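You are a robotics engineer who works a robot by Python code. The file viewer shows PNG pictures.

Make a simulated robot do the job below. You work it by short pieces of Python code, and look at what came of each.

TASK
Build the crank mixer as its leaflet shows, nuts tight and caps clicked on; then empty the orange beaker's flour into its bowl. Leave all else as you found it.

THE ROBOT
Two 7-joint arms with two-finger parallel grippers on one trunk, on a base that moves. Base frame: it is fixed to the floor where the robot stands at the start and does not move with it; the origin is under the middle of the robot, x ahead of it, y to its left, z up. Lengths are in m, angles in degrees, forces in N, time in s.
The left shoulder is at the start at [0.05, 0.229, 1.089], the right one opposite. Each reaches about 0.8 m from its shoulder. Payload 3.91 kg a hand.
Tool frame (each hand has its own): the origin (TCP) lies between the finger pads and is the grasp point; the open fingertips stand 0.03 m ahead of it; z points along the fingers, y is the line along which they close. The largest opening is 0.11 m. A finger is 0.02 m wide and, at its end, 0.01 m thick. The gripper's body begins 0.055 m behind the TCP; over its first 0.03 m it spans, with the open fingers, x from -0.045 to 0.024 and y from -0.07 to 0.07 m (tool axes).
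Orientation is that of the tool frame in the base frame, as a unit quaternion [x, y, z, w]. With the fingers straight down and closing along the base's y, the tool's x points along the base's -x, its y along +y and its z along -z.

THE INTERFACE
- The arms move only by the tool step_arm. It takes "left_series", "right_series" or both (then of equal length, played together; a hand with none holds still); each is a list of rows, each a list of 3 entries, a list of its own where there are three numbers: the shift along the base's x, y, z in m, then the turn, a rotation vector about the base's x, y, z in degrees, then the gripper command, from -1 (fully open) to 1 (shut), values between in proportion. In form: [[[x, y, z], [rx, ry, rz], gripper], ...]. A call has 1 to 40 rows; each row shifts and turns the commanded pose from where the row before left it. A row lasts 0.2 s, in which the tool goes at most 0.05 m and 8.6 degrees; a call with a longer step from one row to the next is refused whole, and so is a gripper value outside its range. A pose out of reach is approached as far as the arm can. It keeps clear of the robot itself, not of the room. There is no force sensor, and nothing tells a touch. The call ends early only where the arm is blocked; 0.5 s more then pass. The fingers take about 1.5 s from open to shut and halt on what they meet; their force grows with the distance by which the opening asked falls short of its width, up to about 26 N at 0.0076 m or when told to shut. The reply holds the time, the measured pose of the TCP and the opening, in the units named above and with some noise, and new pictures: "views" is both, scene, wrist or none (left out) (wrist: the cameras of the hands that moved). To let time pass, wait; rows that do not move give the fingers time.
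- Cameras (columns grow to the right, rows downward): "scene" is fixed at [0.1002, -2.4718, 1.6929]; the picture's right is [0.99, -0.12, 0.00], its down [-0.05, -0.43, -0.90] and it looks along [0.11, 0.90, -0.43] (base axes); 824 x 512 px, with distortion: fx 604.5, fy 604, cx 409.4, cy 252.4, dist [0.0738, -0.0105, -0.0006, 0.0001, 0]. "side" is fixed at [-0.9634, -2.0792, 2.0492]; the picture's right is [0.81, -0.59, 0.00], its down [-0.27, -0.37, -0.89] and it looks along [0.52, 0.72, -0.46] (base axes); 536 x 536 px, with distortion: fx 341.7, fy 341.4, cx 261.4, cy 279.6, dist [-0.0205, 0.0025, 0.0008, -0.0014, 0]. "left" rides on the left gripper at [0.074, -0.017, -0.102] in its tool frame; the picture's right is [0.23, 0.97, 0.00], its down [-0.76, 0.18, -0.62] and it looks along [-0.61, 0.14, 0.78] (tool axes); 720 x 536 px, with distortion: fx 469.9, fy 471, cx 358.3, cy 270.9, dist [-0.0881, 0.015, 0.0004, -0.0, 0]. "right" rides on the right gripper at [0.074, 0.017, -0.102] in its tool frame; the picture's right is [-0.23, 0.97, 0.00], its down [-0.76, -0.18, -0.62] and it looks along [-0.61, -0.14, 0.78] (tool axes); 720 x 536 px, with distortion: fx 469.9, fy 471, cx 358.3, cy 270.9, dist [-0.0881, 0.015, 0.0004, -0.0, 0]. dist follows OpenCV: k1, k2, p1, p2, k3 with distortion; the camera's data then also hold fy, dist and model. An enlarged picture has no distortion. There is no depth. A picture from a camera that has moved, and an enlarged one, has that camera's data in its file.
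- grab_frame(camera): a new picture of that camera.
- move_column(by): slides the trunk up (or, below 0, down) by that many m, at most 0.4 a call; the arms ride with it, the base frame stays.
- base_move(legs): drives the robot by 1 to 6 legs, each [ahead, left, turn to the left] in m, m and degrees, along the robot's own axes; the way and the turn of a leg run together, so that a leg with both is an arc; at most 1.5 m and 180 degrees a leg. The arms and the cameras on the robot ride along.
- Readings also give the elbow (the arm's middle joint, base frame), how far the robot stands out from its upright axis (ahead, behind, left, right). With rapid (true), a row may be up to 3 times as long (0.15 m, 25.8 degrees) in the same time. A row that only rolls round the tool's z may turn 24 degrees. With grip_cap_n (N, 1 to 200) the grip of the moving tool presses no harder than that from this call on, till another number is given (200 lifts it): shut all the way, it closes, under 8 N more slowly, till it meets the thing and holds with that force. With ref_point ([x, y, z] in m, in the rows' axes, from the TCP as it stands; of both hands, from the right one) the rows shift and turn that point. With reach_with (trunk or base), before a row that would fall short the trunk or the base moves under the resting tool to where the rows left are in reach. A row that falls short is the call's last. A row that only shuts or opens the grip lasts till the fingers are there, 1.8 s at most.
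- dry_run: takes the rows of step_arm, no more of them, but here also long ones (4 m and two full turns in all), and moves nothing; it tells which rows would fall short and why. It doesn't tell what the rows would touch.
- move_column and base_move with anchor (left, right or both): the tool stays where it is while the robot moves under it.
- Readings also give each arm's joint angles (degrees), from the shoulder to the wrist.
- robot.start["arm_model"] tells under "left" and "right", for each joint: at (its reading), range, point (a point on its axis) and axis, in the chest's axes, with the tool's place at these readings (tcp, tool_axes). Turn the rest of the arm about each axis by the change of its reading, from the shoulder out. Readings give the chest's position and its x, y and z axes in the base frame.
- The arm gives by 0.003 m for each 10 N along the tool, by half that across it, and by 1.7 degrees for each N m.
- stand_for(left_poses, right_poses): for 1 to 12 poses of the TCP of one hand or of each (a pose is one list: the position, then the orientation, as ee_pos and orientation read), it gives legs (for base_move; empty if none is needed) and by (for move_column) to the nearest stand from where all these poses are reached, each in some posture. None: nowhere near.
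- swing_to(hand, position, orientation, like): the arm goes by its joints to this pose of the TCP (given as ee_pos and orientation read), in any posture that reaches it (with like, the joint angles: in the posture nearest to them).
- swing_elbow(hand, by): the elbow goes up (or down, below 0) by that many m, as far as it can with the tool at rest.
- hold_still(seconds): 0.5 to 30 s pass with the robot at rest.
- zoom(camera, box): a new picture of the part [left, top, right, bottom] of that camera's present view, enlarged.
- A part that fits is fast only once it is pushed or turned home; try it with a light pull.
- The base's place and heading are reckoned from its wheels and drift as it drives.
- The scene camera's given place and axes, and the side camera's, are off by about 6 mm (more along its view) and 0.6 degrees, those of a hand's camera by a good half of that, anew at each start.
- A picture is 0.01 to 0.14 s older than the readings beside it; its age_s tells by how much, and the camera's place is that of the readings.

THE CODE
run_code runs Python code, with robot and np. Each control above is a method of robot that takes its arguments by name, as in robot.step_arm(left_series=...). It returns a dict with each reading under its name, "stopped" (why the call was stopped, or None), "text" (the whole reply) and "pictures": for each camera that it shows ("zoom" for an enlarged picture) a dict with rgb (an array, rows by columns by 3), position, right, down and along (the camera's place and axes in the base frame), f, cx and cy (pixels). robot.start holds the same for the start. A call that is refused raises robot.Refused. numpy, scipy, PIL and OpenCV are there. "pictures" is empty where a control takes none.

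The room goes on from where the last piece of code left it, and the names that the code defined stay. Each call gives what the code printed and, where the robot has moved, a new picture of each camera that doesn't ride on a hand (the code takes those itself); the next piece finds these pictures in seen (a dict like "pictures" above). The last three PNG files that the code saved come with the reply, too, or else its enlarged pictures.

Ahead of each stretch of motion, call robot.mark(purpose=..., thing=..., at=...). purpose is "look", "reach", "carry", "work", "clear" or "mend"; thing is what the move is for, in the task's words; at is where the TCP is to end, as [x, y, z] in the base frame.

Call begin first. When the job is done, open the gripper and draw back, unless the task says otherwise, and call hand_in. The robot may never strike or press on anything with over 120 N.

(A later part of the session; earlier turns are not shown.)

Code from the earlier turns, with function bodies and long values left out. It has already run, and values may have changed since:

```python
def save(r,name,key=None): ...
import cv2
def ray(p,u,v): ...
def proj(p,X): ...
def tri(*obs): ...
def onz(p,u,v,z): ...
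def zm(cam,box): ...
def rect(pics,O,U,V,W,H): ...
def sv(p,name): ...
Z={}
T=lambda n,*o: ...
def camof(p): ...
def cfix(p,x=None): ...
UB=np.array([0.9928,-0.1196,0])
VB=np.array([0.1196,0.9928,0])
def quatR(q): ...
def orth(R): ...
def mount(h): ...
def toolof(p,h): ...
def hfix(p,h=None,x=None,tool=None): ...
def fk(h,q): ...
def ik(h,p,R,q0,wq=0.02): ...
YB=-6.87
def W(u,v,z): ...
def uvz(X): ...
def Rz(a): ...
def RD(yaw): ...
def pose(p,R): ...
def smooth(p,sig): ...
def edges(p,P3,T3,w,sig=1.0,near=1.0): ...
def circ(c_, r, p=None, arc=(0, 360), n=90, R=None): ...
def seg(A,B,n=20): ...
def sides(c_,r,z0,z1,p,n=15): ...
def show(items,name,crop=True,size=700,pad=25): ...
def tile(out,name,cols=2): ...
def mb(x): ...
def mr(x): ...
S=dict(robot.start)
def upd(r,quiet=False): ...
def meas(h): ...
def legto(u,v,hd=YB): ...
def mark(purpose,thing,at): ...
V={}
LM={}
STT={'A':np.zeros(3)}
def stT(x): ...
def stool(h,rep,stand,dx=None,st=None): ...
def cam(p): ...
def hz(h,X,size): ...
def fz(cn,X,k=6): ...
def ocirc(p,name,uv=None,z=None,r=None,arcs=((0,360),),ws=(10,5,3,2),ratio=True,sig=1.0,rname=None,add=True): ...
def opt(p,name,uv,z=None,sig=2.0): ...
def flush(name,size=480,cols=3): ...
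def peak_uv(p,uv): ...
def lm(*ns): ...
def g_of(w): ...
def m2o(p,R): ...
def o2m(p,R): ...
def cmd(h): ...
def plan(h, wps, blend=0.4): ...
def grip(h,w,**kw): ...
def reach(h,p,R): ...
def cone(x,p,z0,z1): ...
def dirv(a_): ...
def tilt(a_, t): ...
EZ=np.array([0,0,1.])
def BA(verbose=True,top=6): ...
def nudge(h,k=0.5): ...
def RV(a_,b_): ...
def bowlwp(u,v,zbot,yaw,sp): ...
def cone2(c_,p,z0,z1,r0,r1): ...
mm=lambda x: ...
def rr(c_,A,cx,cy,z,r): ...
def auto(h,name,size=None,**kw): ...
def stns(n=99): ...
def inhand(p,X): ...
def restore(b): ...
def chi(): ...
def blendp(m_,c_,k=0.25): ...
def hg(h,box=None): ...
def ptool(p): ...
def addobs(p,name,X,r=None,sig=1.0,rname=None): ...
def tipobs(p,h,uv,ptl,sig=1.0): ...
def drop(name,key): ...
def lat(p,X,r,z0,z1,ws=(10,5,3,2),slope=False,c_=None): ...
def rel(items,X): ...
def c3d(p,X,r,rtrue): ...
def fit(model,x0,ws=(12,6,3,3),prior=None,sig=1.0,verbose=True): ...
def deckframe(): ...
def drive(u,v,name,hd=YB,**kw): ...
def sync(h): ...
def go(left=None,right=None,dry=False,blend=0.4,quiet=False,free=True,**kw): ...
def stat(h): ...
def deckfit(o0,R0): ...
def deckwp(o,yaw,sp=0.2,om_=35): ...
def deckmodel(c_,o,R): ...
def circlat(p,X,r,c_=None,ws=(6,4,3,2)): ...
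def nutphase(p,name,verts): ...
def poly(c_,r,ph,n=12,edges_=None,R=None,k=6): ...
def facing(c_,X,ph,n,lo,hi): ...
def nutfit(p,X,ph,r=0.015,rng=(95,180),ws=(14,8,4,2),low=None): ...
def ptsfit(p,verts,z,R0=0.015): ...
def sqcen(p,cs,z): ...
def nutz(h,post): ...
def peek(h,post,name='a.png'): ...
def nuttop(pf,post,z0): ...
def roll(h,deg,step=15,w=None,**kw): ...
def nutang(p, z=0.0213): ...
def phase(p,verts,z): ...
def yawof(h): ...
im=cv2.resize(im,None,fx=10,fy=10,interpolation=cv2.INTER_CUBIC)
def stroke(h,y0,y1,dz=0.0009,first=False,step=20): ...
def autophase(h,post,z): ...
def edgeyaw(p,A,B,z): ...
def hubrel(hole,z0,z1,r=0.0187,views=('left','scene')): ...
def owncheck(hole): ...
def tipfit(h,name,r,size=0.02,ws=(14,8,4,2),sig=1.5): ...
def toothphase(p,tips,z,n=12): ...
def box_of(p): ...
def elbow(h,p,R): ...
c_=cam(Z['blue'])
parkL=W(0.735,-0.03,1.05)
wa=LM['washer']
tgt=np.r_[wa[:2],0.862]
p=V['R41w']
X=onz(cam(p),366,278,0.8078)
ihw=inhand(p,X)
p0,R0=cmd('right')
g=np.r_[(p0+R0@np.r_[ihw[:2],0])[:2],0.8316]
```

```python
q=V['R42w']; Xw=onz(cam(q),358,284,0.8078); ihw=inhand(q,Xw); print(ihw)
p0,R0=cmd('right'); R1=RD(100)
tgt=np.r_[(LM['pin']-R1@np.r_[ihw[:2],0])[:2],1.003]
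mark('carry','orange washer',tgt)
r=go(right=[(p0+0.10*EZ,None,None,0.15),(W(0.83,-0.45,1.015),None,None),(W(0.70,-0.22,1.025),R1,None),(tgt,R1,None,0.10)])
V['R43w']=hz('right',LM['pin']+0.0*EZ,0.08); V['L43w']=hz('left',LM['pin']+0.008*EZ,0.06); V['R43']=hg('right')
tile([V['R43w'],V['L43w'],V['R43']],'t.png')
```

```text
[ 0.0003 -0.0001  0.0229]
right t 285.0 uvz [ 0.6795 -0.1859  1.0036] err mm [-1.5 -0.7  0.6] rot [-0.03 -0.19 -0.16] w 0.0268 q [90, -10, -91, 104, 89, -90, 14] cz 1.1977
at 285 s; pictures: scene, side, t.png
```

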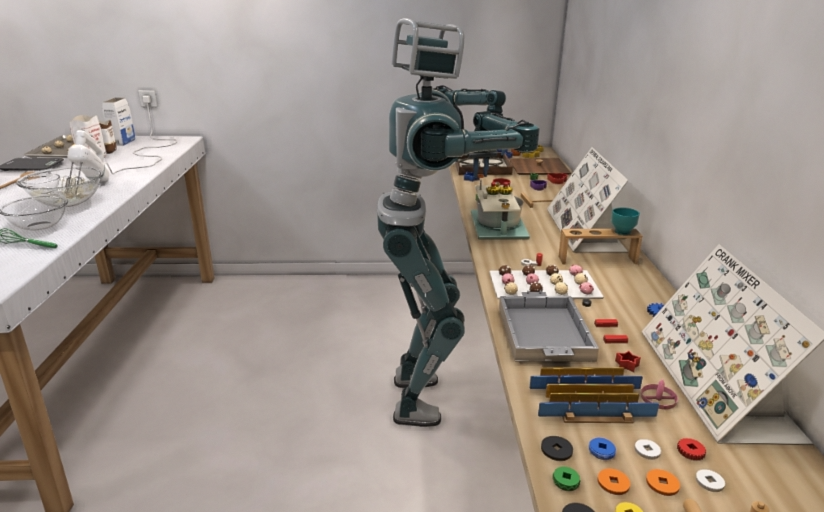

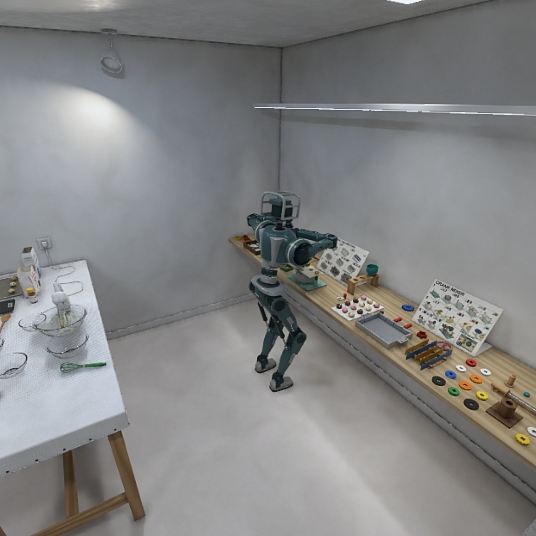

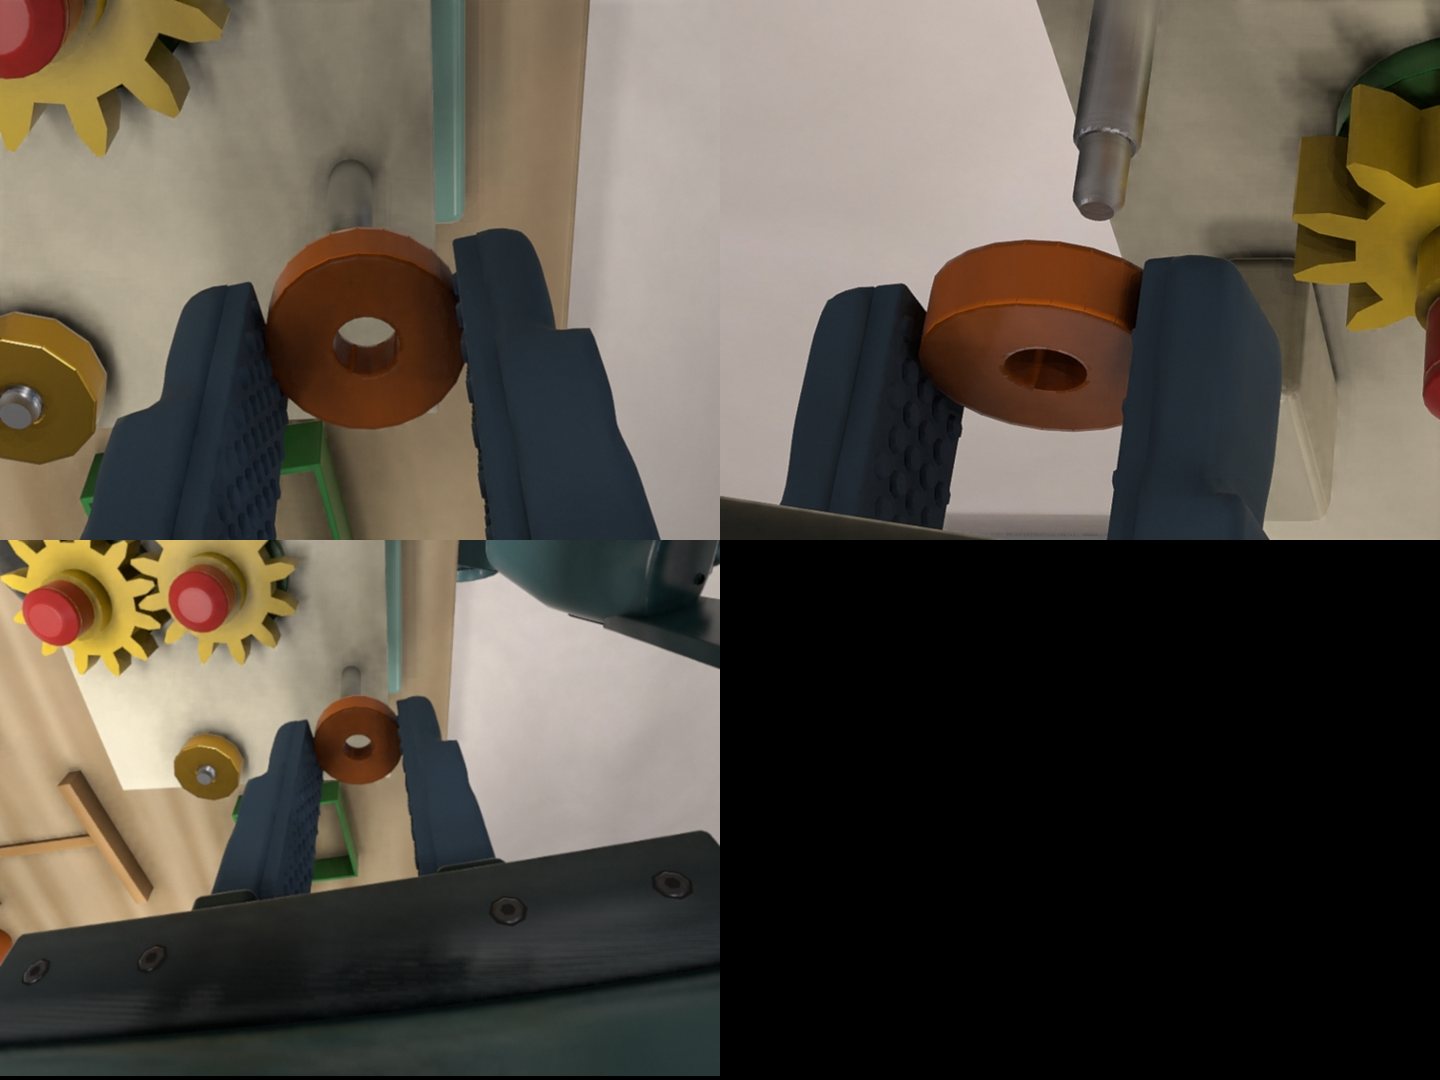

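```python
a,b=V['R43w'],V['L43w']
opt(a,'postL',(15,413),sig=2); opt(b,'pin',(377,212),sig=1.5); BA(1)
Wc,e=tri((cam(a),366,347),(cam(b),325,368)); print(uvz(Wc),e,(uvz(Wc)-uvz(LM['pin']))*1000, inhand(a,Wc))
pt=ptool(a)[0]; W2=onz(cam(a),366,347,pt[2]-ihw[2]); print((uvz(W2)-uvz(LM['pin']))*1000, uvz(pt))
# pin foot from right camera: near edge (351,160)
F=onz(cam(a),351,160,0.9195); dv=F-cam(a)['position']; dv[2]=0; F=F+0.004*dv/np.linalg.norm(dv); print('foot',uvz(F),(uvz(W2)-uvz(F))*1000)
W3=onz(cam(b),325,368,W2[2]); print((uvz(W3)-uvz(onz(cam(b),377,212,LM['pin'][2])))*1000)
```

```text
worst [(1.3, ('stn', ('right', 141))), (1.3, ('stn', ('left', 132))), (1.2, ('stn', ('right', 107))), (1.1, ('stn', ('right', 34))), (1.1, ('stn', ('right', 2))), (1.0, (('side', 0), 'postR'))]
[ 0.6781 -0.1855  0.9803] [0.0003, 0.0003] [-3.0189 -0.0294 20.4442] [0.0002 0.0002 0.0225]
[-2.721   0.1478 20.0189] [ 0.6782 -0.1852  1.0028]
foot [ 0.6815 -0.1843  0.9195] [-3.1475 -0.9879 60.418 ]
[-3.48   -0.7744 20.0189]
at 285 s; pictures: none, as the robot has not moved
```

```python
p0,R0=cmd('right')
p1=p0+0.0030*UB+0.0004*VB-0.007*EZ
mark('carry','orange washer',p1)
r=go(right=[(p1,None,None,0.03)],free=False)
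V['R44w']=hz('right',LM['pin']+0.0*EZ,0.08); V['L44w']=hz('left',LM['pin']+0.005*EZ,0.06)
tile([V['R44w'],V['L44w']],'t.png')
```

```text
right t 285.9 uvz [ 0.6823 -0.1866  0.997 ] err mm [-0.6 -1.6  0.9] rot [-0.07 -0.24 -0.13] w 0.0268 q [89, -10, -92, 103, 89, -89, 14] cz 1.1977
at 286 s; pictures: scene, side, t.png
```

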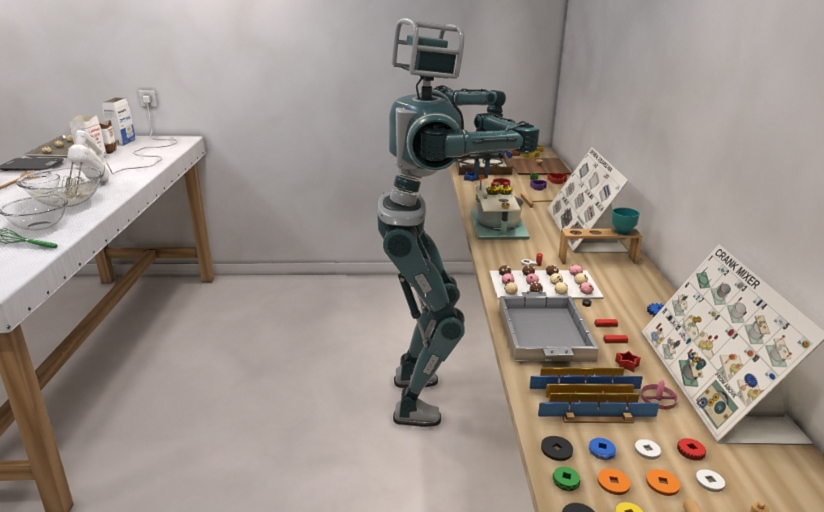

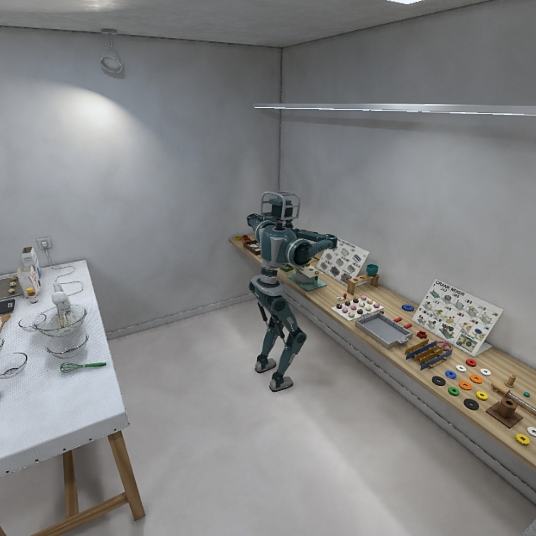

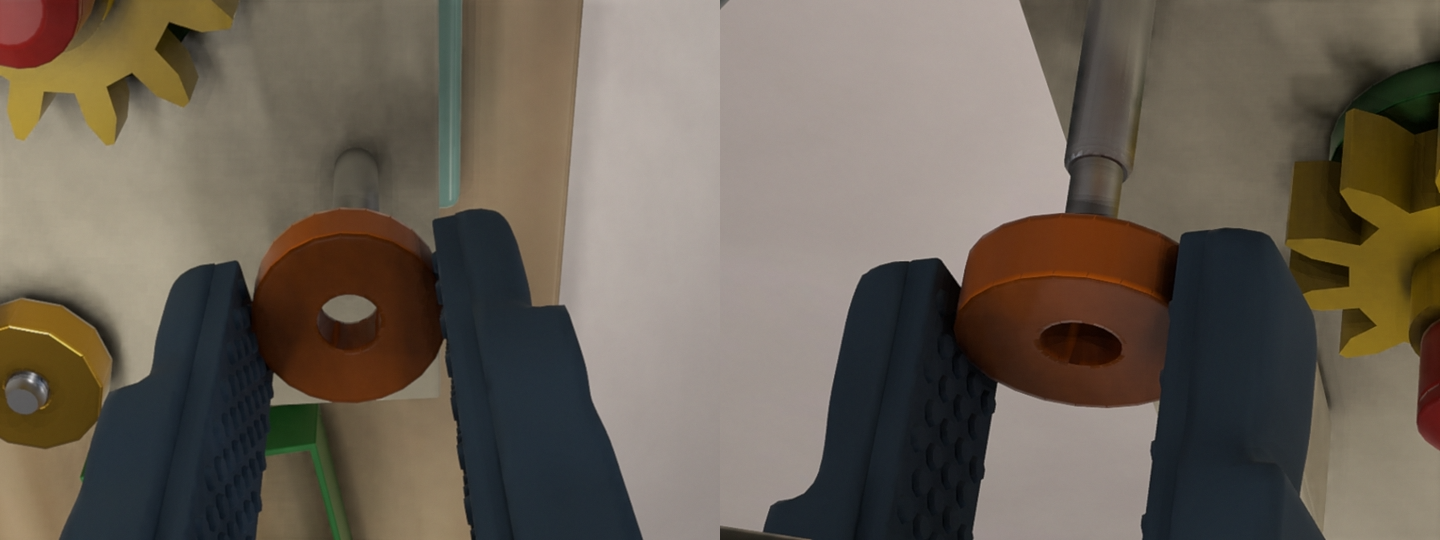

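```python
a,b=V['R44w'],V['L44w']
opt(a,'postL',(22,399),sig=2); BA(1)
Wc,e=tri((cam(a),349,323),(cam(b),360,343)); print(uvz(Wc),e,(uvz(Wc)-uvz(LM['pin']))*1000, inhand(a,Wc))
pt=ptool(a)[0]; W2=onz(cam(a),349,323,pt[2]-ihw[2]); print((uvz(W2)-uvz(LM['pin']))*1000, uvz(pt))
d=(Wc+W2)/2-LM['pin']
assert np.linalg.norm(d[:2])<0.0015
p0,R0=cmd('right'); p1=p0-np.r_[d[:2],0]; dz=(Wc[2]+W2[2])/2-0.9280; print(dz)
mark('carry','orange washer',p1-dz*EZ)
r=go(right=[(p1-0.003*EZ,None,None,0.02),(p1-0.022*EZ,None,None,0.025),(p1-dz*EZ,None,None,0.04)],blend=0.3,free=False)
V['R45w']=hz('right',LM['pin']-0.02*EZ,0.07); V['L45w']=hz('left',LM['pin']-0.025*EZ,0.06)
tile([V['R45w'],V['L45w']],'t.png')
```

```text
worst [(1.4, ('stn', ('left', 132))), (1.2, ('stn', ('right', 107))), (1.2, ('stn', ('right', 141))), (1.1, ('stn', ('right', 34))), (1.1, ('stn', ('right', 2))), (1.0, ('stn', ('right', 113)))]
[ 0.6819 -0.1845  0.974 ] [0.0004, 0.0004] [ 0.8644  0.9753 14.1803] [0.0001 0.0004 0.0227]
[ 1.2626  0.9915 13.9872] [ 0.6822 -0.1844  0.9967]
0.045922928975169475
right t 288.2 uvz [ 0.6821 -0.1851  0.9509] err mm [0.4 0.6 0.6] rot [-0.03 -0.22 -0.14] w 0.0268 q [85, -10, -97, 102, 84, -85, 14] cz 1.1977
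at 288 s; pictures: scene, side, t.png
```

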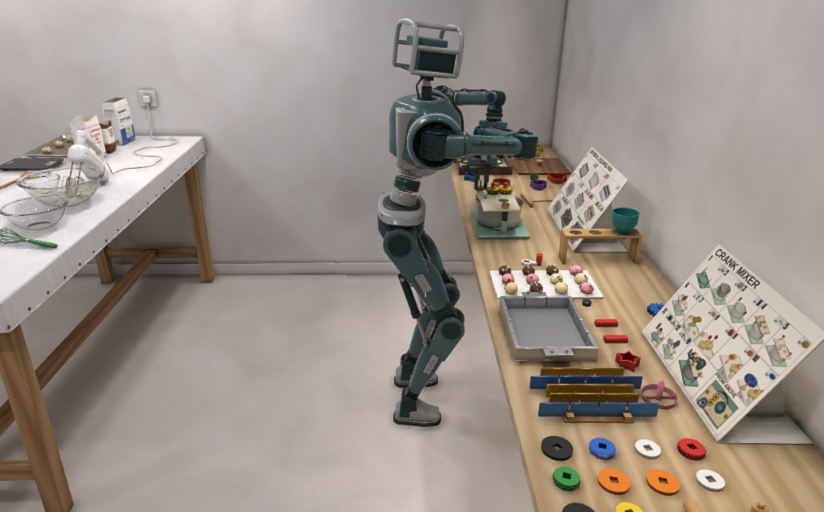

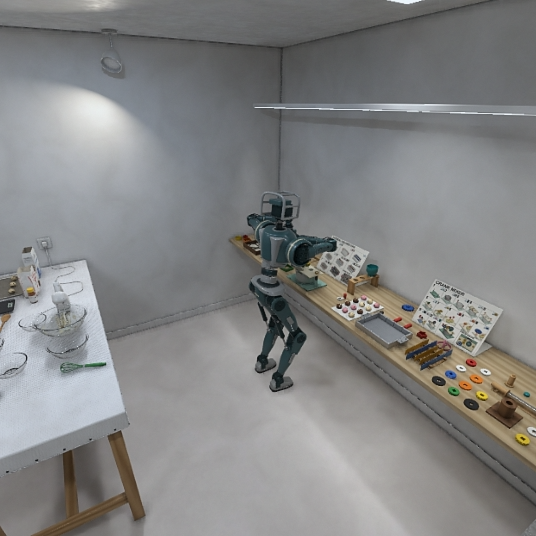

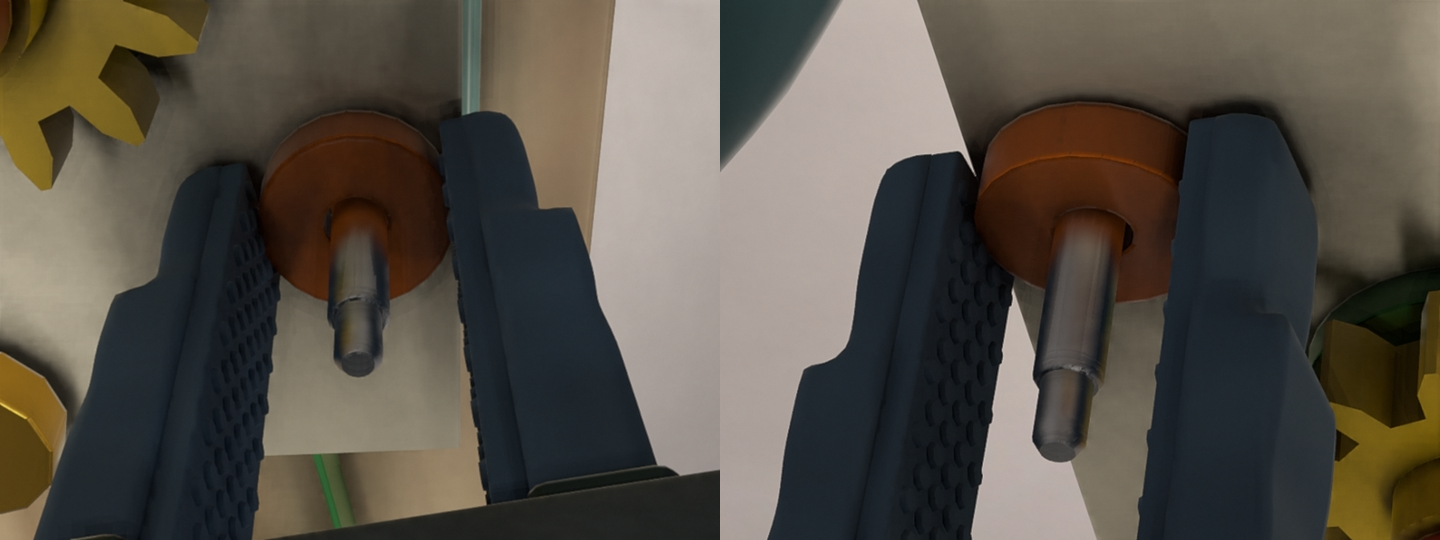

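```python
for k in ('R0','R1','R3','R4','R5','R6','R7'):
    rp=V[k]['rep']
    try: print(k,V[k]['stand'],uvz(np.r_[rp['robot x, y, heading'][:2],0]),rp['robot x, y, heading'][2],rp['chest position'][2],uvz(ptool(V[k])[0]))
    except Exception as e: print(k,e,type(rp), rp.keys() if hasattr(rp,'keys') else '')
a=fz('scene',W(0.5,-0.4,0.8),3); Z['hip']=a
c_=cam(a); im=a['rgb'].copy()
for u in (0.426,0.5,0.55,0.61):
    for v,col in ((-0.32,(255,0,255)),(-0.44,(255,255,0))):
        Q=proj(c_,np.array([W(u,v,z) for z in np.linspace(0.74,0.82,9)]))
        for q in Q: cv2.circle(im,(int(q[0]),int(q[1])),1,col,-1)
sv(im,'t.png')
```

```text
Traceback (most recent call last):
  File "code140", line 3, in <module>
    rp=V[k]['rep']
       ~~~~^^^^^^^
KeyError: 'rep'
at 288 s; pictures: none, as the robot has not moved
```

```python
for k in ('R0','R1','R3','R4','R5','R6','R7'):
    print(k,V[k].get('stand'),uvz(ptool(V[k])[0]), np.round(ptool(V[k])[1][:,2],2))
print(STT)
a=fz('scene',W(0.5,-0.4,0.8),3); Z['hip']=a
c_=cam(a); im=a['rgb'].copy()
for u in (0.426,0.5,0.55,0.61):
    for v,col in ((-0.32,(255,0,255)),(-0.44,(255,255,0))):
        Q=proj(c_,np.array([W(u,v,z) for z in np.linspace(0.74,0.82,9)]))
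        for q in Q: cv2.circle(im,(int(q[0]),int(q[1])),1,col,-1)
sv(im,'t.png')
print(robot.start['text'][:1800])
```

```text
R0 A [ 0.8417 -0.3636  1.1254] [ 0. -0. -1.]
R1 A [ 1.0104 -0.761   0.9469] [ 0.13 -0.04 -0.99]
R3 A [ 1.0019 -0.7662  0.9664] [ 0.12 -0.03 -0.99]
R4 A [ 0.6949 -0.334   0.9131] [ 0.1   0.1  -0.99]
R5 A [ 0.7012 -0.3353  0.8903] [ 0.1   0.12 -0.99]
R6 A [ 0.6948 -0.3453  0.9601] [ 0.09  0.12 -0.99]
R7 A [ 0.8693 -0.4994  1.0594] [-0.17  0.19 -0.97]
{'A': array([0., 0., 0.]), 'B': array([-0.0003, -0.0004,  0.0017]), 'C': array([-0.0003, -0.0005,  0.0018]), 'D': array([ 0.0025, -0.0002,  0.0052])}
t: 0.0
left_ee_pos: [0.3457, 0.3994, 1.0253]
left_orientation: [0.0, 1.0, 0.0, 0.001]
left_grip_width: 0.1099
left_joint angles: [72.1, 81.6, -45.7, 114.4, 99.1, -115.2, 33.7]
left_elbow: [0.1102, 0.5334, 1.0828]
right_ee_pos: [0.4092, 0.0788, 1.0155]
right_orientation: [0.001, 1.0, 0.0, 0.0]
right_grip_width: 0.11
right_joint angles: [86.8, -3.9, -64.2, 81.9, 82.6, -115.2, 83.4]
right_elbow: [0.3575, -0.1889, 1.0793]
trunk travel left (down, up): [-0.309, 0.194]
robot x, y, heading: [0.0011, -0.0006, 0.0]
stands out: [0.454, 0.295, 0.598, 0.295]
chest position: [-0.0, 0.0003, 1.0891]
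chest axes: [[1.0, 0.0, 0.0], [0.0, 1.0, 0.0], [0.0, 0.0, 1.0]]
at 288 s; pictures: t.png
```

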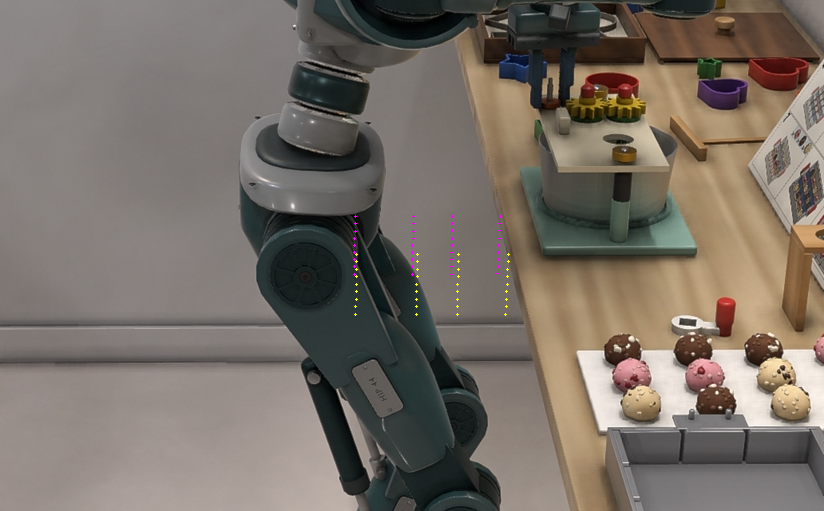

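```python
b=fz('side',W(0.42,-0.42,0.72),5); Z['hip2']=b
a=fz('scene',W(0.45,-0.42,0.72),3.5); Z['hip1']=a
c=fz('scene',W(0.61,-1.3,0.78),6); d=fz('side',W(0.61,-0.8,0.78),6); Z['edge2']=d
tile([a,b,c,d],'t.png')
```

```text
at 288 s; pictures: t.png
```

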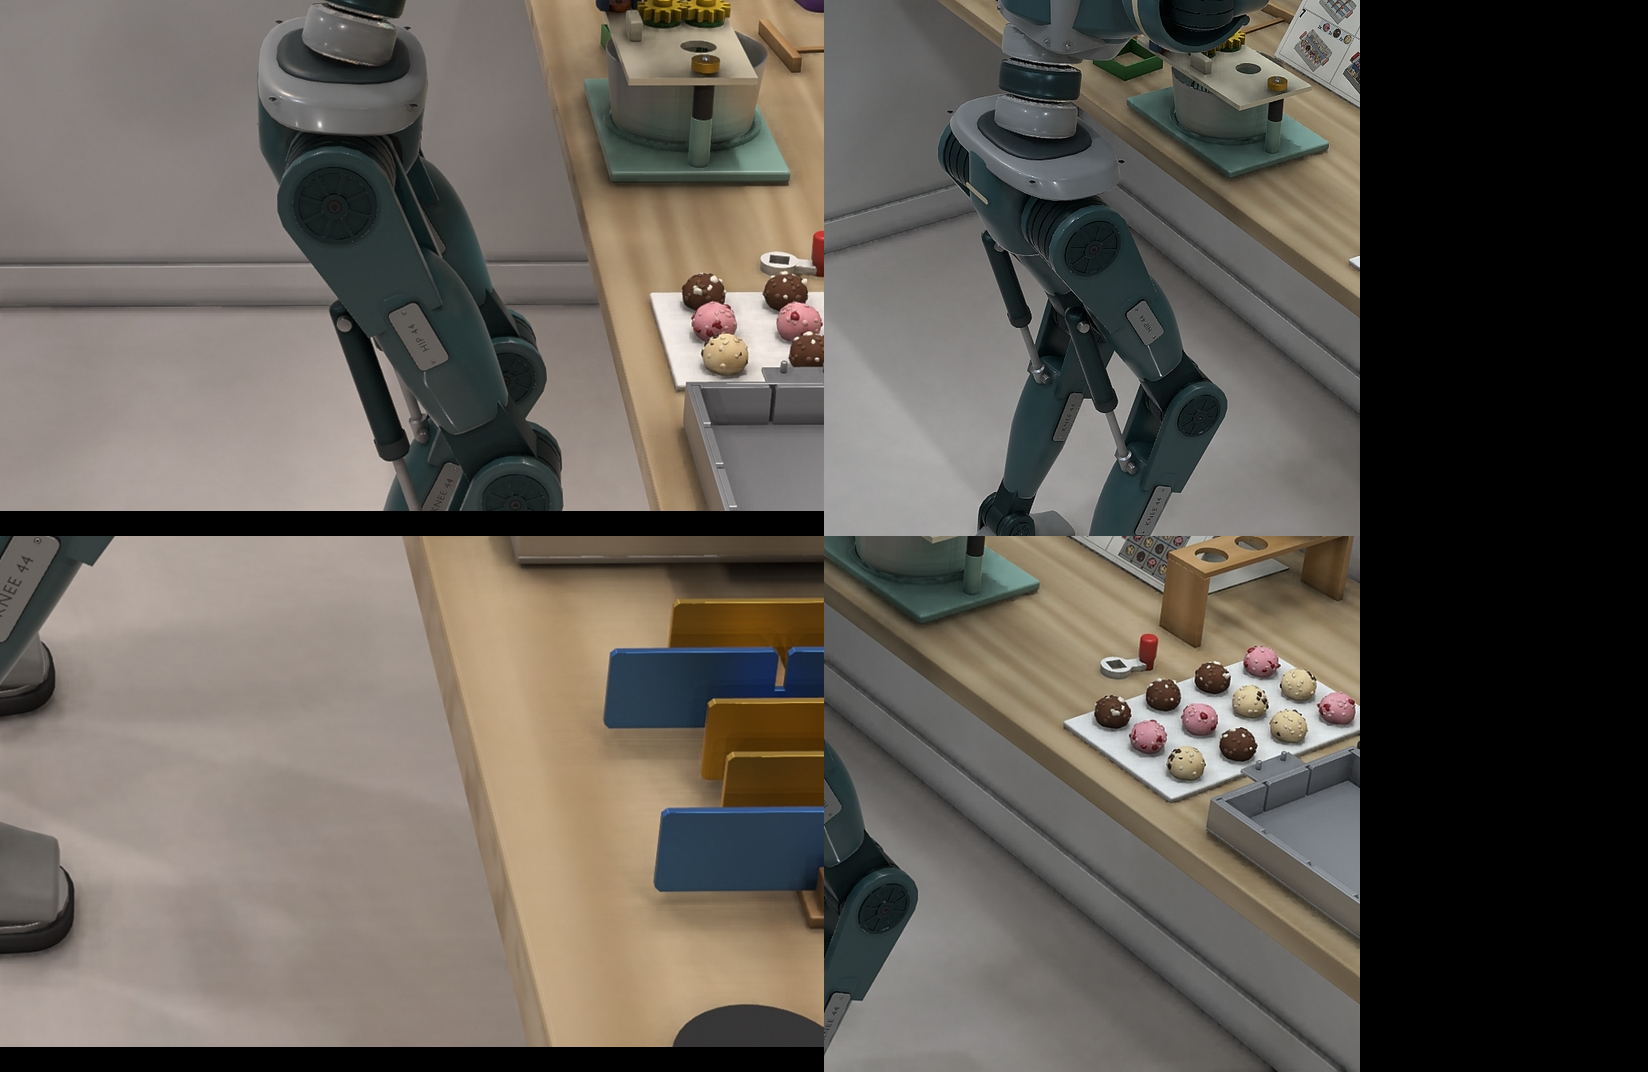

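```python
A1,A2=cam(Z['hip1']),cam(Z['hip2'])
rc=uvz(o2m(np.r_[S['robot x, y, heading'][:2],0],np.eye(3))[0]); print('robot',rc)
for nm,p1_,p2_ in (('hip',(335,207),(1093-824,249)),('knee',(515,503),(1197-824,415)),('plate',(416,336),(1146-824,322))):
    X,e=tri((A1,*p1_),(A2,*p2_)); print(nm,uvz(X)-rc,e)
def onv(c_,u,v,vv):
    o,d=ray(c_,u,v); t=(vv-o@VB)/(d@VB); return uvz(o+t*d)
for px in ((393,180),(420,240),(445,265),(475,305),(495,350),(420,110),(426,60)):
    print(px,[np.round(onv(A1,*px,rc[1]-l)-rc,3) for l in (0.13,0.19)])
E2=cam(Z['edge2'])
print('edge top',uvz(onz(E2,1100-824,785-536,0.8)),uvz(onz(E2,1340-824,957-536,0.8)))
for z in (0.77,0.76): print('edge bottom',z,uvz(onz(E2,1100-824,808-536,z)))
print(uvz(onz(cam(c),510,858-536,0.8)),uvz(onz(cam(c),430,545-536,0.8)))
```

```text
robot [ 0.4308 -0.3154  0.    ]
hip [-0.0651 -0.1778  0.8144] [0.0002, 0.0002]
knee [ 0.128  -0.1802  0.4626] [0.0001, 0.0001]
plate [ 0.0185 -0.1921  0.6743] [0.0006, 0.0006]
(393, 180) [array([-0.006, -0.13 ,  0.823]), array([-0.007, -0.19 ,  0.849])]
(420, 240) [array([ 0.023, -0.13 ,  0.755]), array([ 0.021, -0.19 ,  0.783])]
(445, 265) [array([ 0.05 , -0.13 ,  0.725]), array([ 0.047, -0.19 ,  0.755])]
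(475, 305) [array([ 0.082, -0.13 ,  0.678]), array([ 0.079, -0.19 ,  0.709])]
(495, 350) [array([ 0.105, -0.13 ,  0.624]), array([ 0.101, -0.19 ,  0.656])]
(420, 110) [array([ 0.021, -0.13 ,  0.901]), array([ 0.02 , -0.19 ,  0.925])]
(426, 60) [array([ 0.027, -0.13 ,  0.955]), array([ 0.025, -0.19 ,  0.978])]
edge top [ 0.6232 -0.7878  0.8   ] [ 0.6326 -1.1293  0.8   ]
edge bottom 0.77 [ 0.6257 -0.7896  0.77  ]
edge bottom 0.76 [ 0.636  -0.7788  0.76  ]
[ 0.6342 -1.3626  0.8   ] [ 0.6322 -1.1601  0.8   ]
at 288 s; pictures: none, as the robot has not moved
```

```python
am=robot.start['arm_model']['right']
print([ (j['range']) for j in (am['joints'] if 'joints' in am else [])] or am)
def virt(cu,cv,hd,cz=None):
    c_=W(cu,cv,S['chest position'][2] if cz is None else cz); return c_,Rz(YB+hd)
def vreach(h,st,p,R,q0=None):
    c_,Rc=st; q,e=ik(h,Rc.T@(p-c_),Rc.T@R,np.array(S[h+'_joint angles']) if q0 is None else np.array(q0,float)); J=fk(h,q)[2]
    return np.round(q).astype(int).tolist(),round(float(e),1),round(float(np.linalg.norm(J[5]-J[1])),3),np.round(uvz(c_+Rc@J[3]),2)
for hd in (25,35,45):
    sh=np.array([0.612,-0.728]); a_=np.radians(hd)
    cu,cv=sh-0.05*np.array([np.cos(a_),np.sin(a_)])-0.229*np.array([np.sin(a_),-np.cos(a_)])
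    st=virt(cu,cv,hd); print('hd',hd,round(cu,3),round(cv,3),'thigh',round(cu+0.025*np.cos(a_)+0.185*np.sin(a_),3))
    for nm,p,R in (('gear',W(1.126,-0.93,0.844),RD(0)),('pin',W(0.681,-0.185,1.02),RD(90)),('crank',W(0.796,-0.6075,0.832),RD(0)),('bcap',W(0.9236,-0.888,0.832),RD(90)),('hop',W(1.111,-0.579,0.98),RD(0))):
        print('  ',nm,vreach('right',st,p,R,[85,30,-92,80,88,-85,0]))
    print('   obs',vreach('left',st,*cmd('left')))
```

```text
{'at': [86.79, -3.88, -64.24, 81.93, 82.58, -115.17, 83.41], 'range': [[-66.0, 170.0], [-23.0, 147.0], [-147.0, 147.0], [2.0, 144.0], [-164.0, 164.0], [-115.0, 115.0], [-172.0, 172.0]], 'point': [[0.05, -0.1646, 0.0], [0.05, -0.229, 0.0], [0.1426, -0.2227, -0.0052], [0.3581, -0.1901, -0.0086], [0.3879, -0.1049, 0.0299], [0.4091, 0.0785, 0.1167], [0.4091, 0.0785, 0.0617]], 'axis': [[0.0, -1.0, 0.0], [-0.056, 0.0, -0.9984], [0.9961, 0.0676, -0.0559], [0.0798, -0.4337, 0.8975], [0.1038, 0.8991, 0.4252], [0.9934, -0.1148, 0.0001], [0.0001, -0.0001, -1.0]], 'slides': [False, False, False, False, False, False, False], 'tcp': [0.4091, 0.0785, -0.0733], 'tool_axes': [[-1.0, 0.0001, -0.0001], [0.0001, 1.0, -0.0001], [0.0001, -0.0001, -1.0]]}
hd 25 0.47 -0.542 thigh 0.571
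   gear ([68, 67, -92, 47, 100, -68, 3], 0.0, 0.576, array([ 0.85, -0.92,  1.14]))
   pin ([92, -22, -90, 70, 92, -85, 27], 18.7, 0.524, array([ 0.81, -0.49,  1.21]))
   crank ([53, 58, -92, 133, 52, -79, 104], 0.0, 0.282, array([ 0.85, -0.9 ,  1.09]))
   bcap ([71, 98, -108, 108, 80, -54, -53], 0.0, 0.392, array([ 0.72, -1.02,  1.2 ]))
   hop ([87, 43, -91, 70, 89, -87, 53], 0.0, 0.522, array([ 0.91, -0.8 ,  1.19]))
   obs ([85, 62, -76, 88, 101, -103, -105], 0.0, 0.466, array([ 0.45, -0.  ,  1.19]))
hd 35 0.44 -0.569 thigh 0.566
   gear ([65, 76, -95, 47, 107, -65, 2], 0.0, 0.576, array([ 0.85, -0.92,  1.16]))
   pin ([91, -18, -89, 60, 91, -91, 23], 0.0, 0.547, array([ 0.78, -0.47,  1.2 ]))
   crank ([55, 66, -95, 133, 54, -74, 108], 0.0, 0.282, array([ 0.87, -0.88,  1.11]))
   bcap ([70, 106, -111, 108, 82, -51, -52], 0.0, 0.392, array([ 0.73, -1.01,  1.21]))
   hop ([87, 53, -91, 70, 89, -87, 53], 0.0, 0.522, array([ 0.91, -0.8 ,  1.19]))
   obs ([89, 38, -81, 62, 98, -104, -117], 0.0, 0.543, array([ 0.46, -0.06,  1.2 ]))
hd 45 0.415 -0.601 thigh 0.563
   gear ([64, 84, -102, 47, 117, -61, 1], 0.0, 0.576, array([ 0.86, -0.91,  1.17]))
   pin ([91, -8, -89, 60, 91, -91, 23], 0.0, 0.548, array([ 0.78, -0.47,  1.2 ]))
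   crank ([58, 74, -98, 133, 55, -69, 111], 0.0, 0.282, array([ 0.88, -0.87,  1.14]))
   bcap ([70, 114, -114, 108, 84, -47, -51], 0.0, 0.392, array([ 0.74, -1.01,  1.23]))
   hop ([87, 63, -91, 70, 90, -86, 53], 0.0, 0.522, array([ 0.91, -0.8 ,  1.19]))
   obs ([93, 1, -85, 8, 94, -103, -145], 7.8, 0.611, array([ 0.52, -0.19,  1.22]))
at 288 s; pictures: none, as the robot has not moved
```

```python
p0,R0=cmd('right')
mark('clear','orange washer',p0+0.09*EZ)
grip('right',0.038)
r=go(right=[(p0+0.09*EZ,None,None,0.15)])
V['L46']=hz('left',W(0.70,-0.205,0.935),0.08)
V['R46']=hz('right',W(0.70,-0.205,0.935),0.11)
tile([V['L46'],V['R46']],'t.png')
mark('reach','blue gear',W(1.126,-0.93,0.844))
r=drive(0.432,-0.578,'E',hd=YB+38)
print(r['stopped'], uvz(o2m(np.r_[S['robot x, y, heading'][:2],0],np.eye(3))[0]))
```

```text
right t 288.8 uvz [ 0.6822 -0.1851  0.9508] err mm [0.4 0.6 0.6] rot [-0.05 -0.22 -0.14] w 0.0377 q [85, -10, -97, 102, 84, -85, 14] cz 1.1977
right t 290.2 uvz [ 0.6816 -0.1869  1.0427] err mm [-0.2 -1.1  2.5] rot [-0.08 -0.16 -0.18] w 0.0377 q [93, -10, -86, 103, 93, -93, 14] cz 1.2019
left t 293.3 uvz [ 0.4942 -0.1584  1.0511] err mm [0. 0. 0.] rot [0. 0. 0.] w 0.0899 q [81, 84, -73, 131, 106, -89, -60] cz 1.201
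right t 293.3 uvz [ 0.5511 -0.3162  1.0417] err mm [0. 0. 0.] rot [0. 0. 0.] w 0.0377 q [93, -10, -86, 103, 93, -93, 14] cz 1.201
[0.3578, -0.6202, 32.0]
None [ 0.4349 -0.5706  0.    ]
at 293 s; pictures: scene, side, t.png
```

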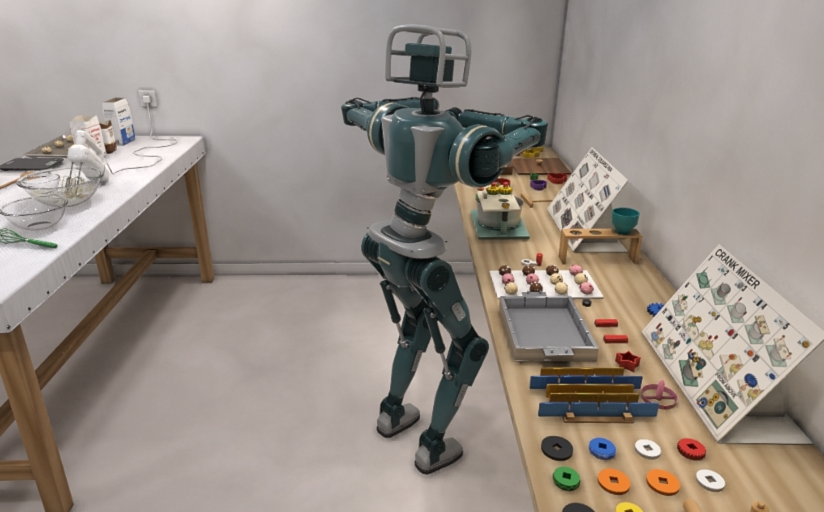

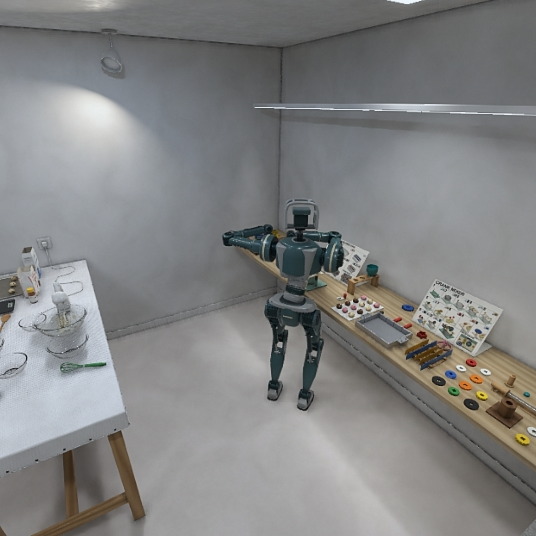

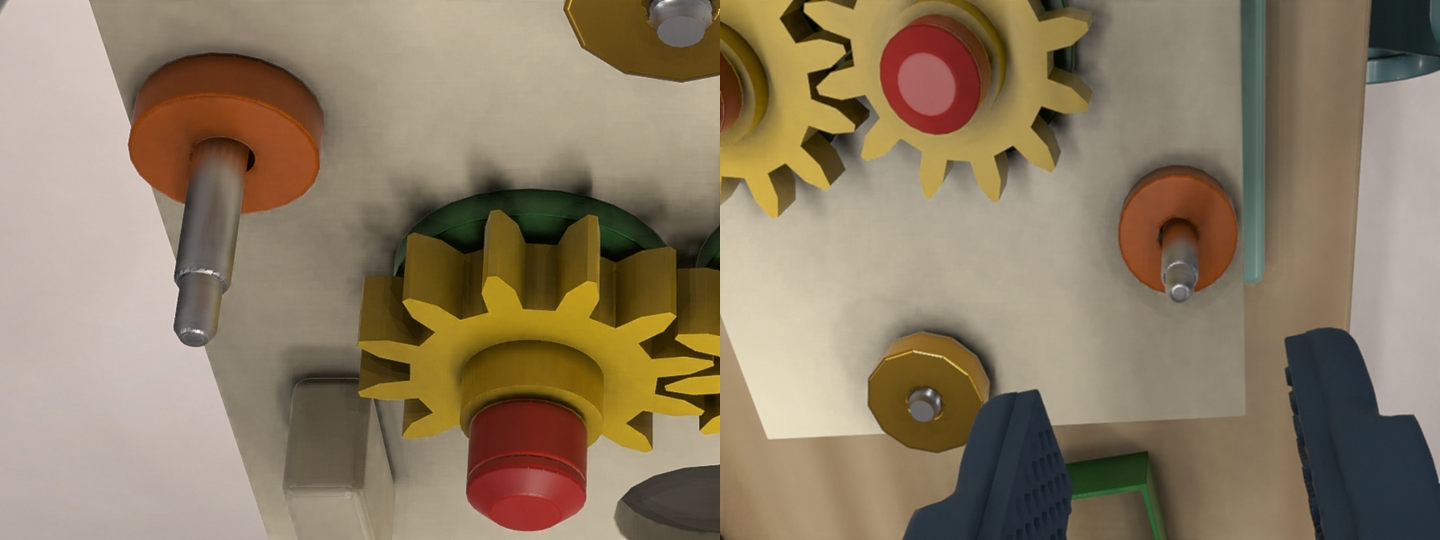

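```python
LM['blue']=W(1.126,-0.930,0.812)
tgt=W(1.115,-0.925,0.93)
mark('reach','blue gear',tgt)
wr=[(W(0.84,-0.50,1.06),RD(60),0.05),(W(1.04,-0.84,1.03),RD(5),None),(tgt,RD(-5),None,0.15)]
wl=[(W(0.742,-0.05,1.05),tilt(-110,13)@RD(-110),None,0.15)]
go(left=wl,right=wr,dry=True)
```

```text
26 rows: every row is in reach
at 293 s; pictures: scene, side
```

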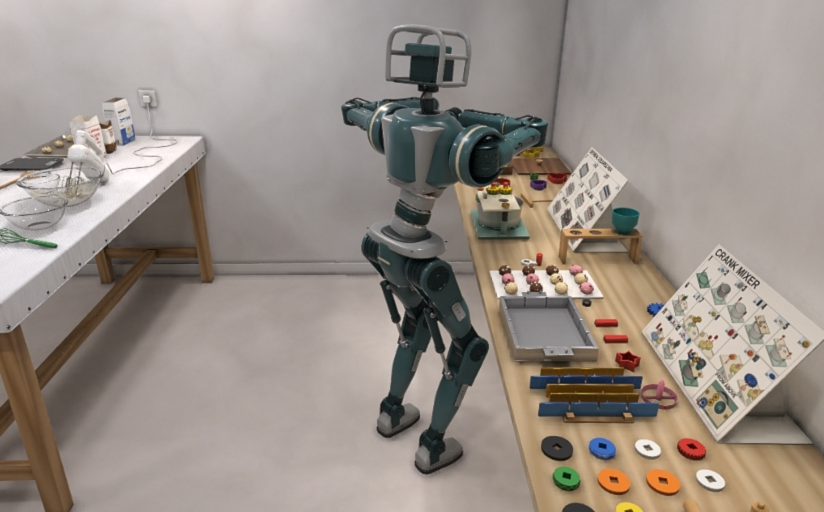

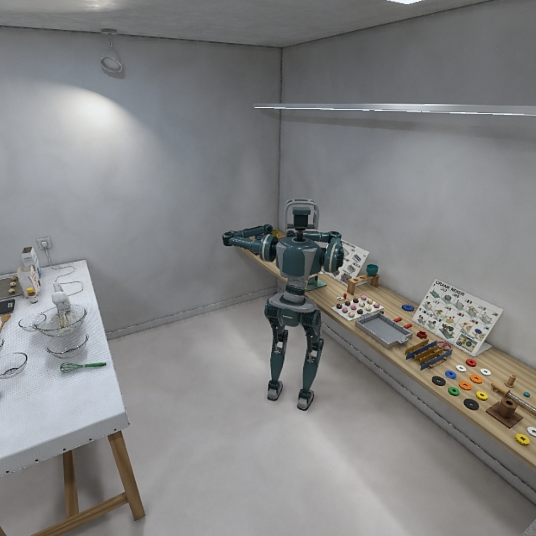

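```python
r=go(left=wl,right=wr)
V['R47']=hg('right'); V['R47b']=hz('right',LM['blue'],0.11); V['L47']=hg('left'); V['L47z']=hz('left',W(0.715,-0.19,0.945),0.11)
tile([V['R47'],V['R47b'],V['L47'],V['L47z']],'t.png')
```

```text
left t 298.8 uvz [ 0.7423 -0.0511  1.0494] err mm [ 0.3 -1.1 -0.6] rot [ 0.14 -0.29 -0.19] w 0.0899 q [88, 28, -78, 58, 94, -105, -118] cz 1.199
right t 298.8 uvz [ 1.1157 -0.9256  0.9296] err mm [ 0.8 -0.6 -0.4] rot [0.17 0.07 0.32] w 0.0495 q [77, 91, -94, 62, 98, -75, 13] cz 1.199
at 299 s; pictures: scene, side, t.png
```

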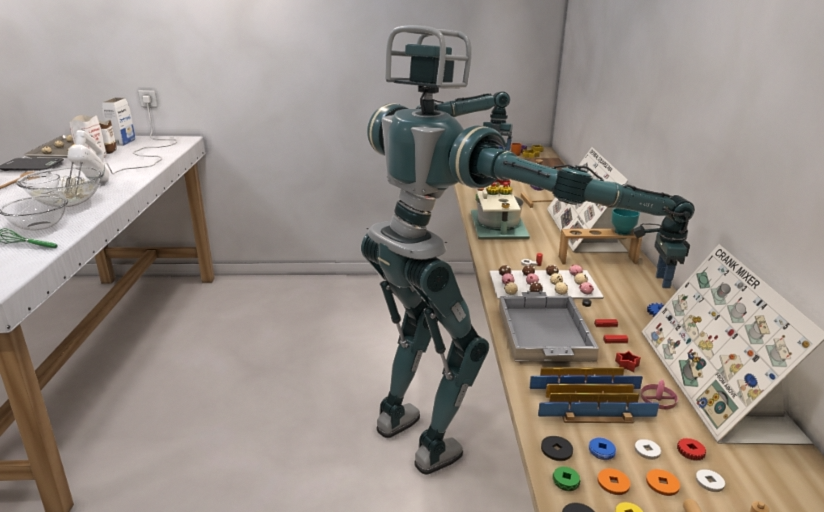

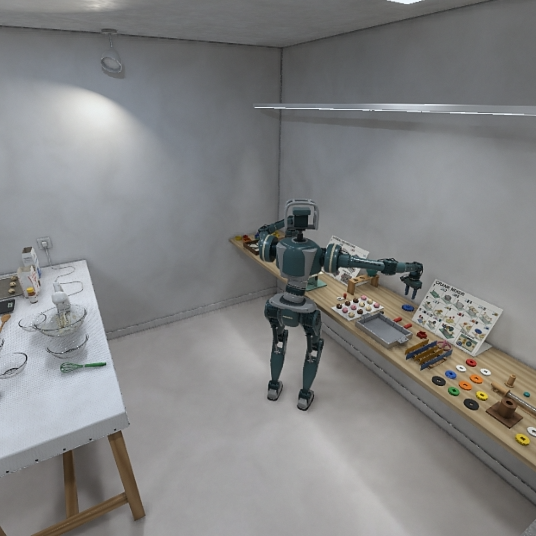

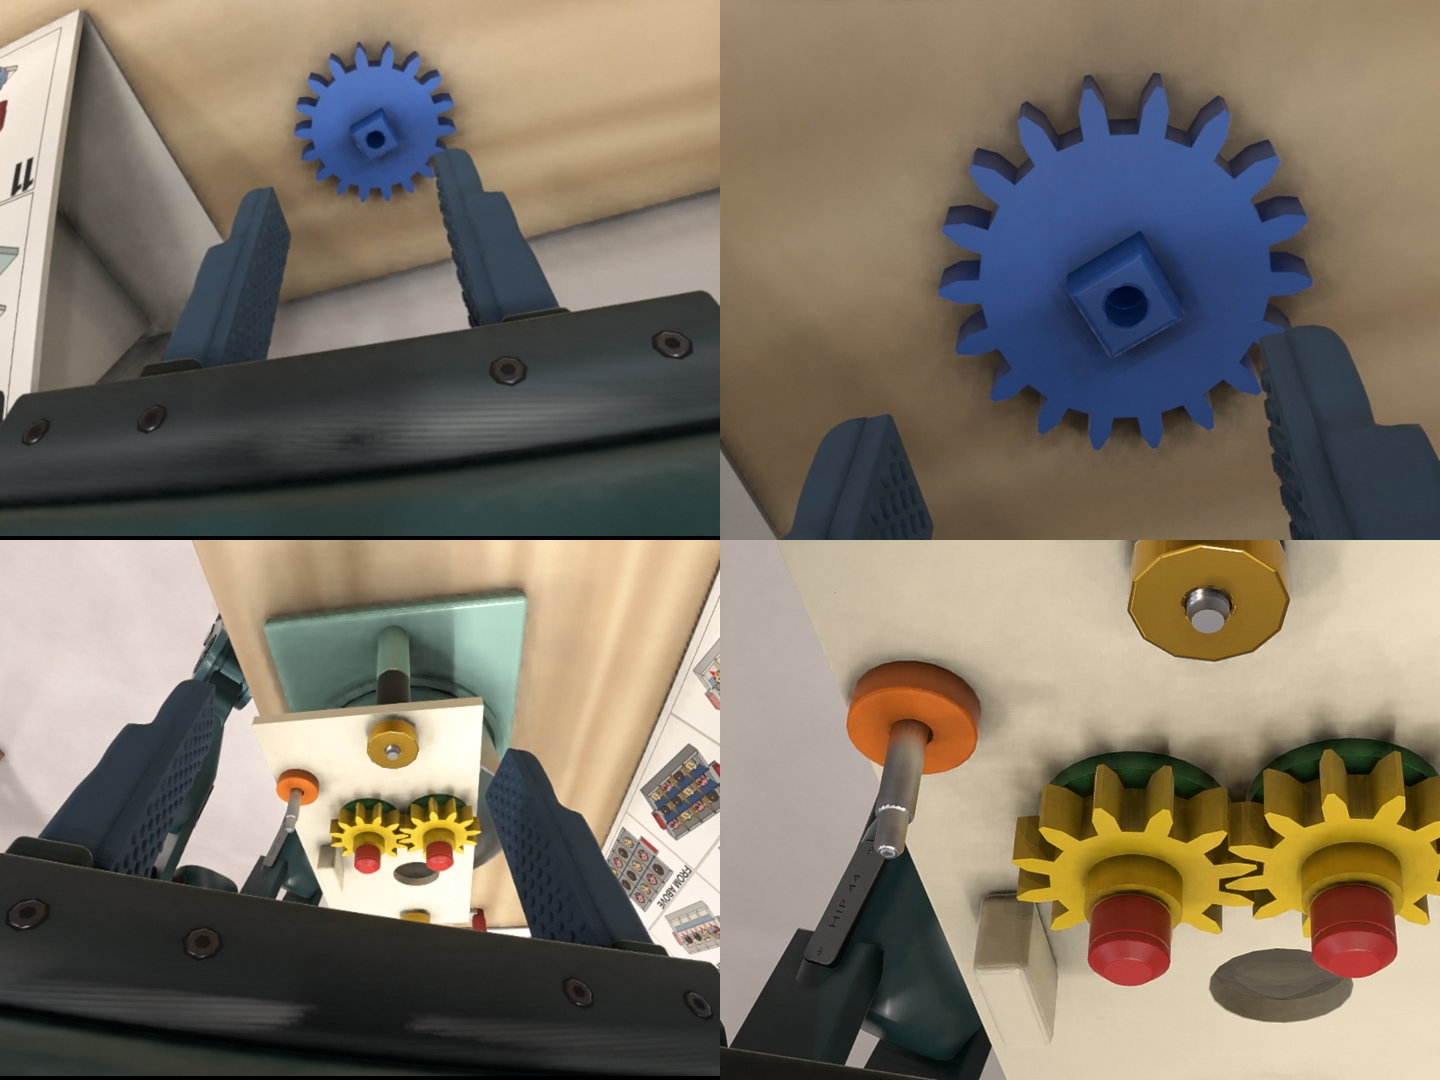

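```python
b=V['L47z']; opt(b,'pin',(168,312)); opt(b,'postL',(488,81)); BA(1)
ocirc(b,'mhop',uv=(561,446),r=0.0194,arcs=((-170,-20),(100,180)),ws=(5,3,2),ratio=False,add=False); flush('f.png'); print(STT['E'])
V['R47c']=hz('right',onz(cam(V['R47b']),406,300,0.818),0.036)
sv(V['R47c'],'t.png'); sv(cv2.resize(V['R47b']['rgb'][40:480,190:630],None,fx=2.3,fy=2.3,interpolation=cv2.INTER_CUBIC),'u.png')
```

```text
worst [(1.4, ('stn', ('left', 132))), (1.2, ('stn', ('right', 107))), (1.2, ('stn', ('right', 141))), (1.1, ('stn', ('right', 34))), (1.1, ('stn', ('right', 2))), (1.0, ('stn', ('right', 113)))]
mhop uvz [ 0.7548 -0.308   0.9195] r 0.01944 med 0.15 n 46
[ 0.0087  0.0041 -0.0078]
at 299 s; pictures: f.png, t.png, u.png
```

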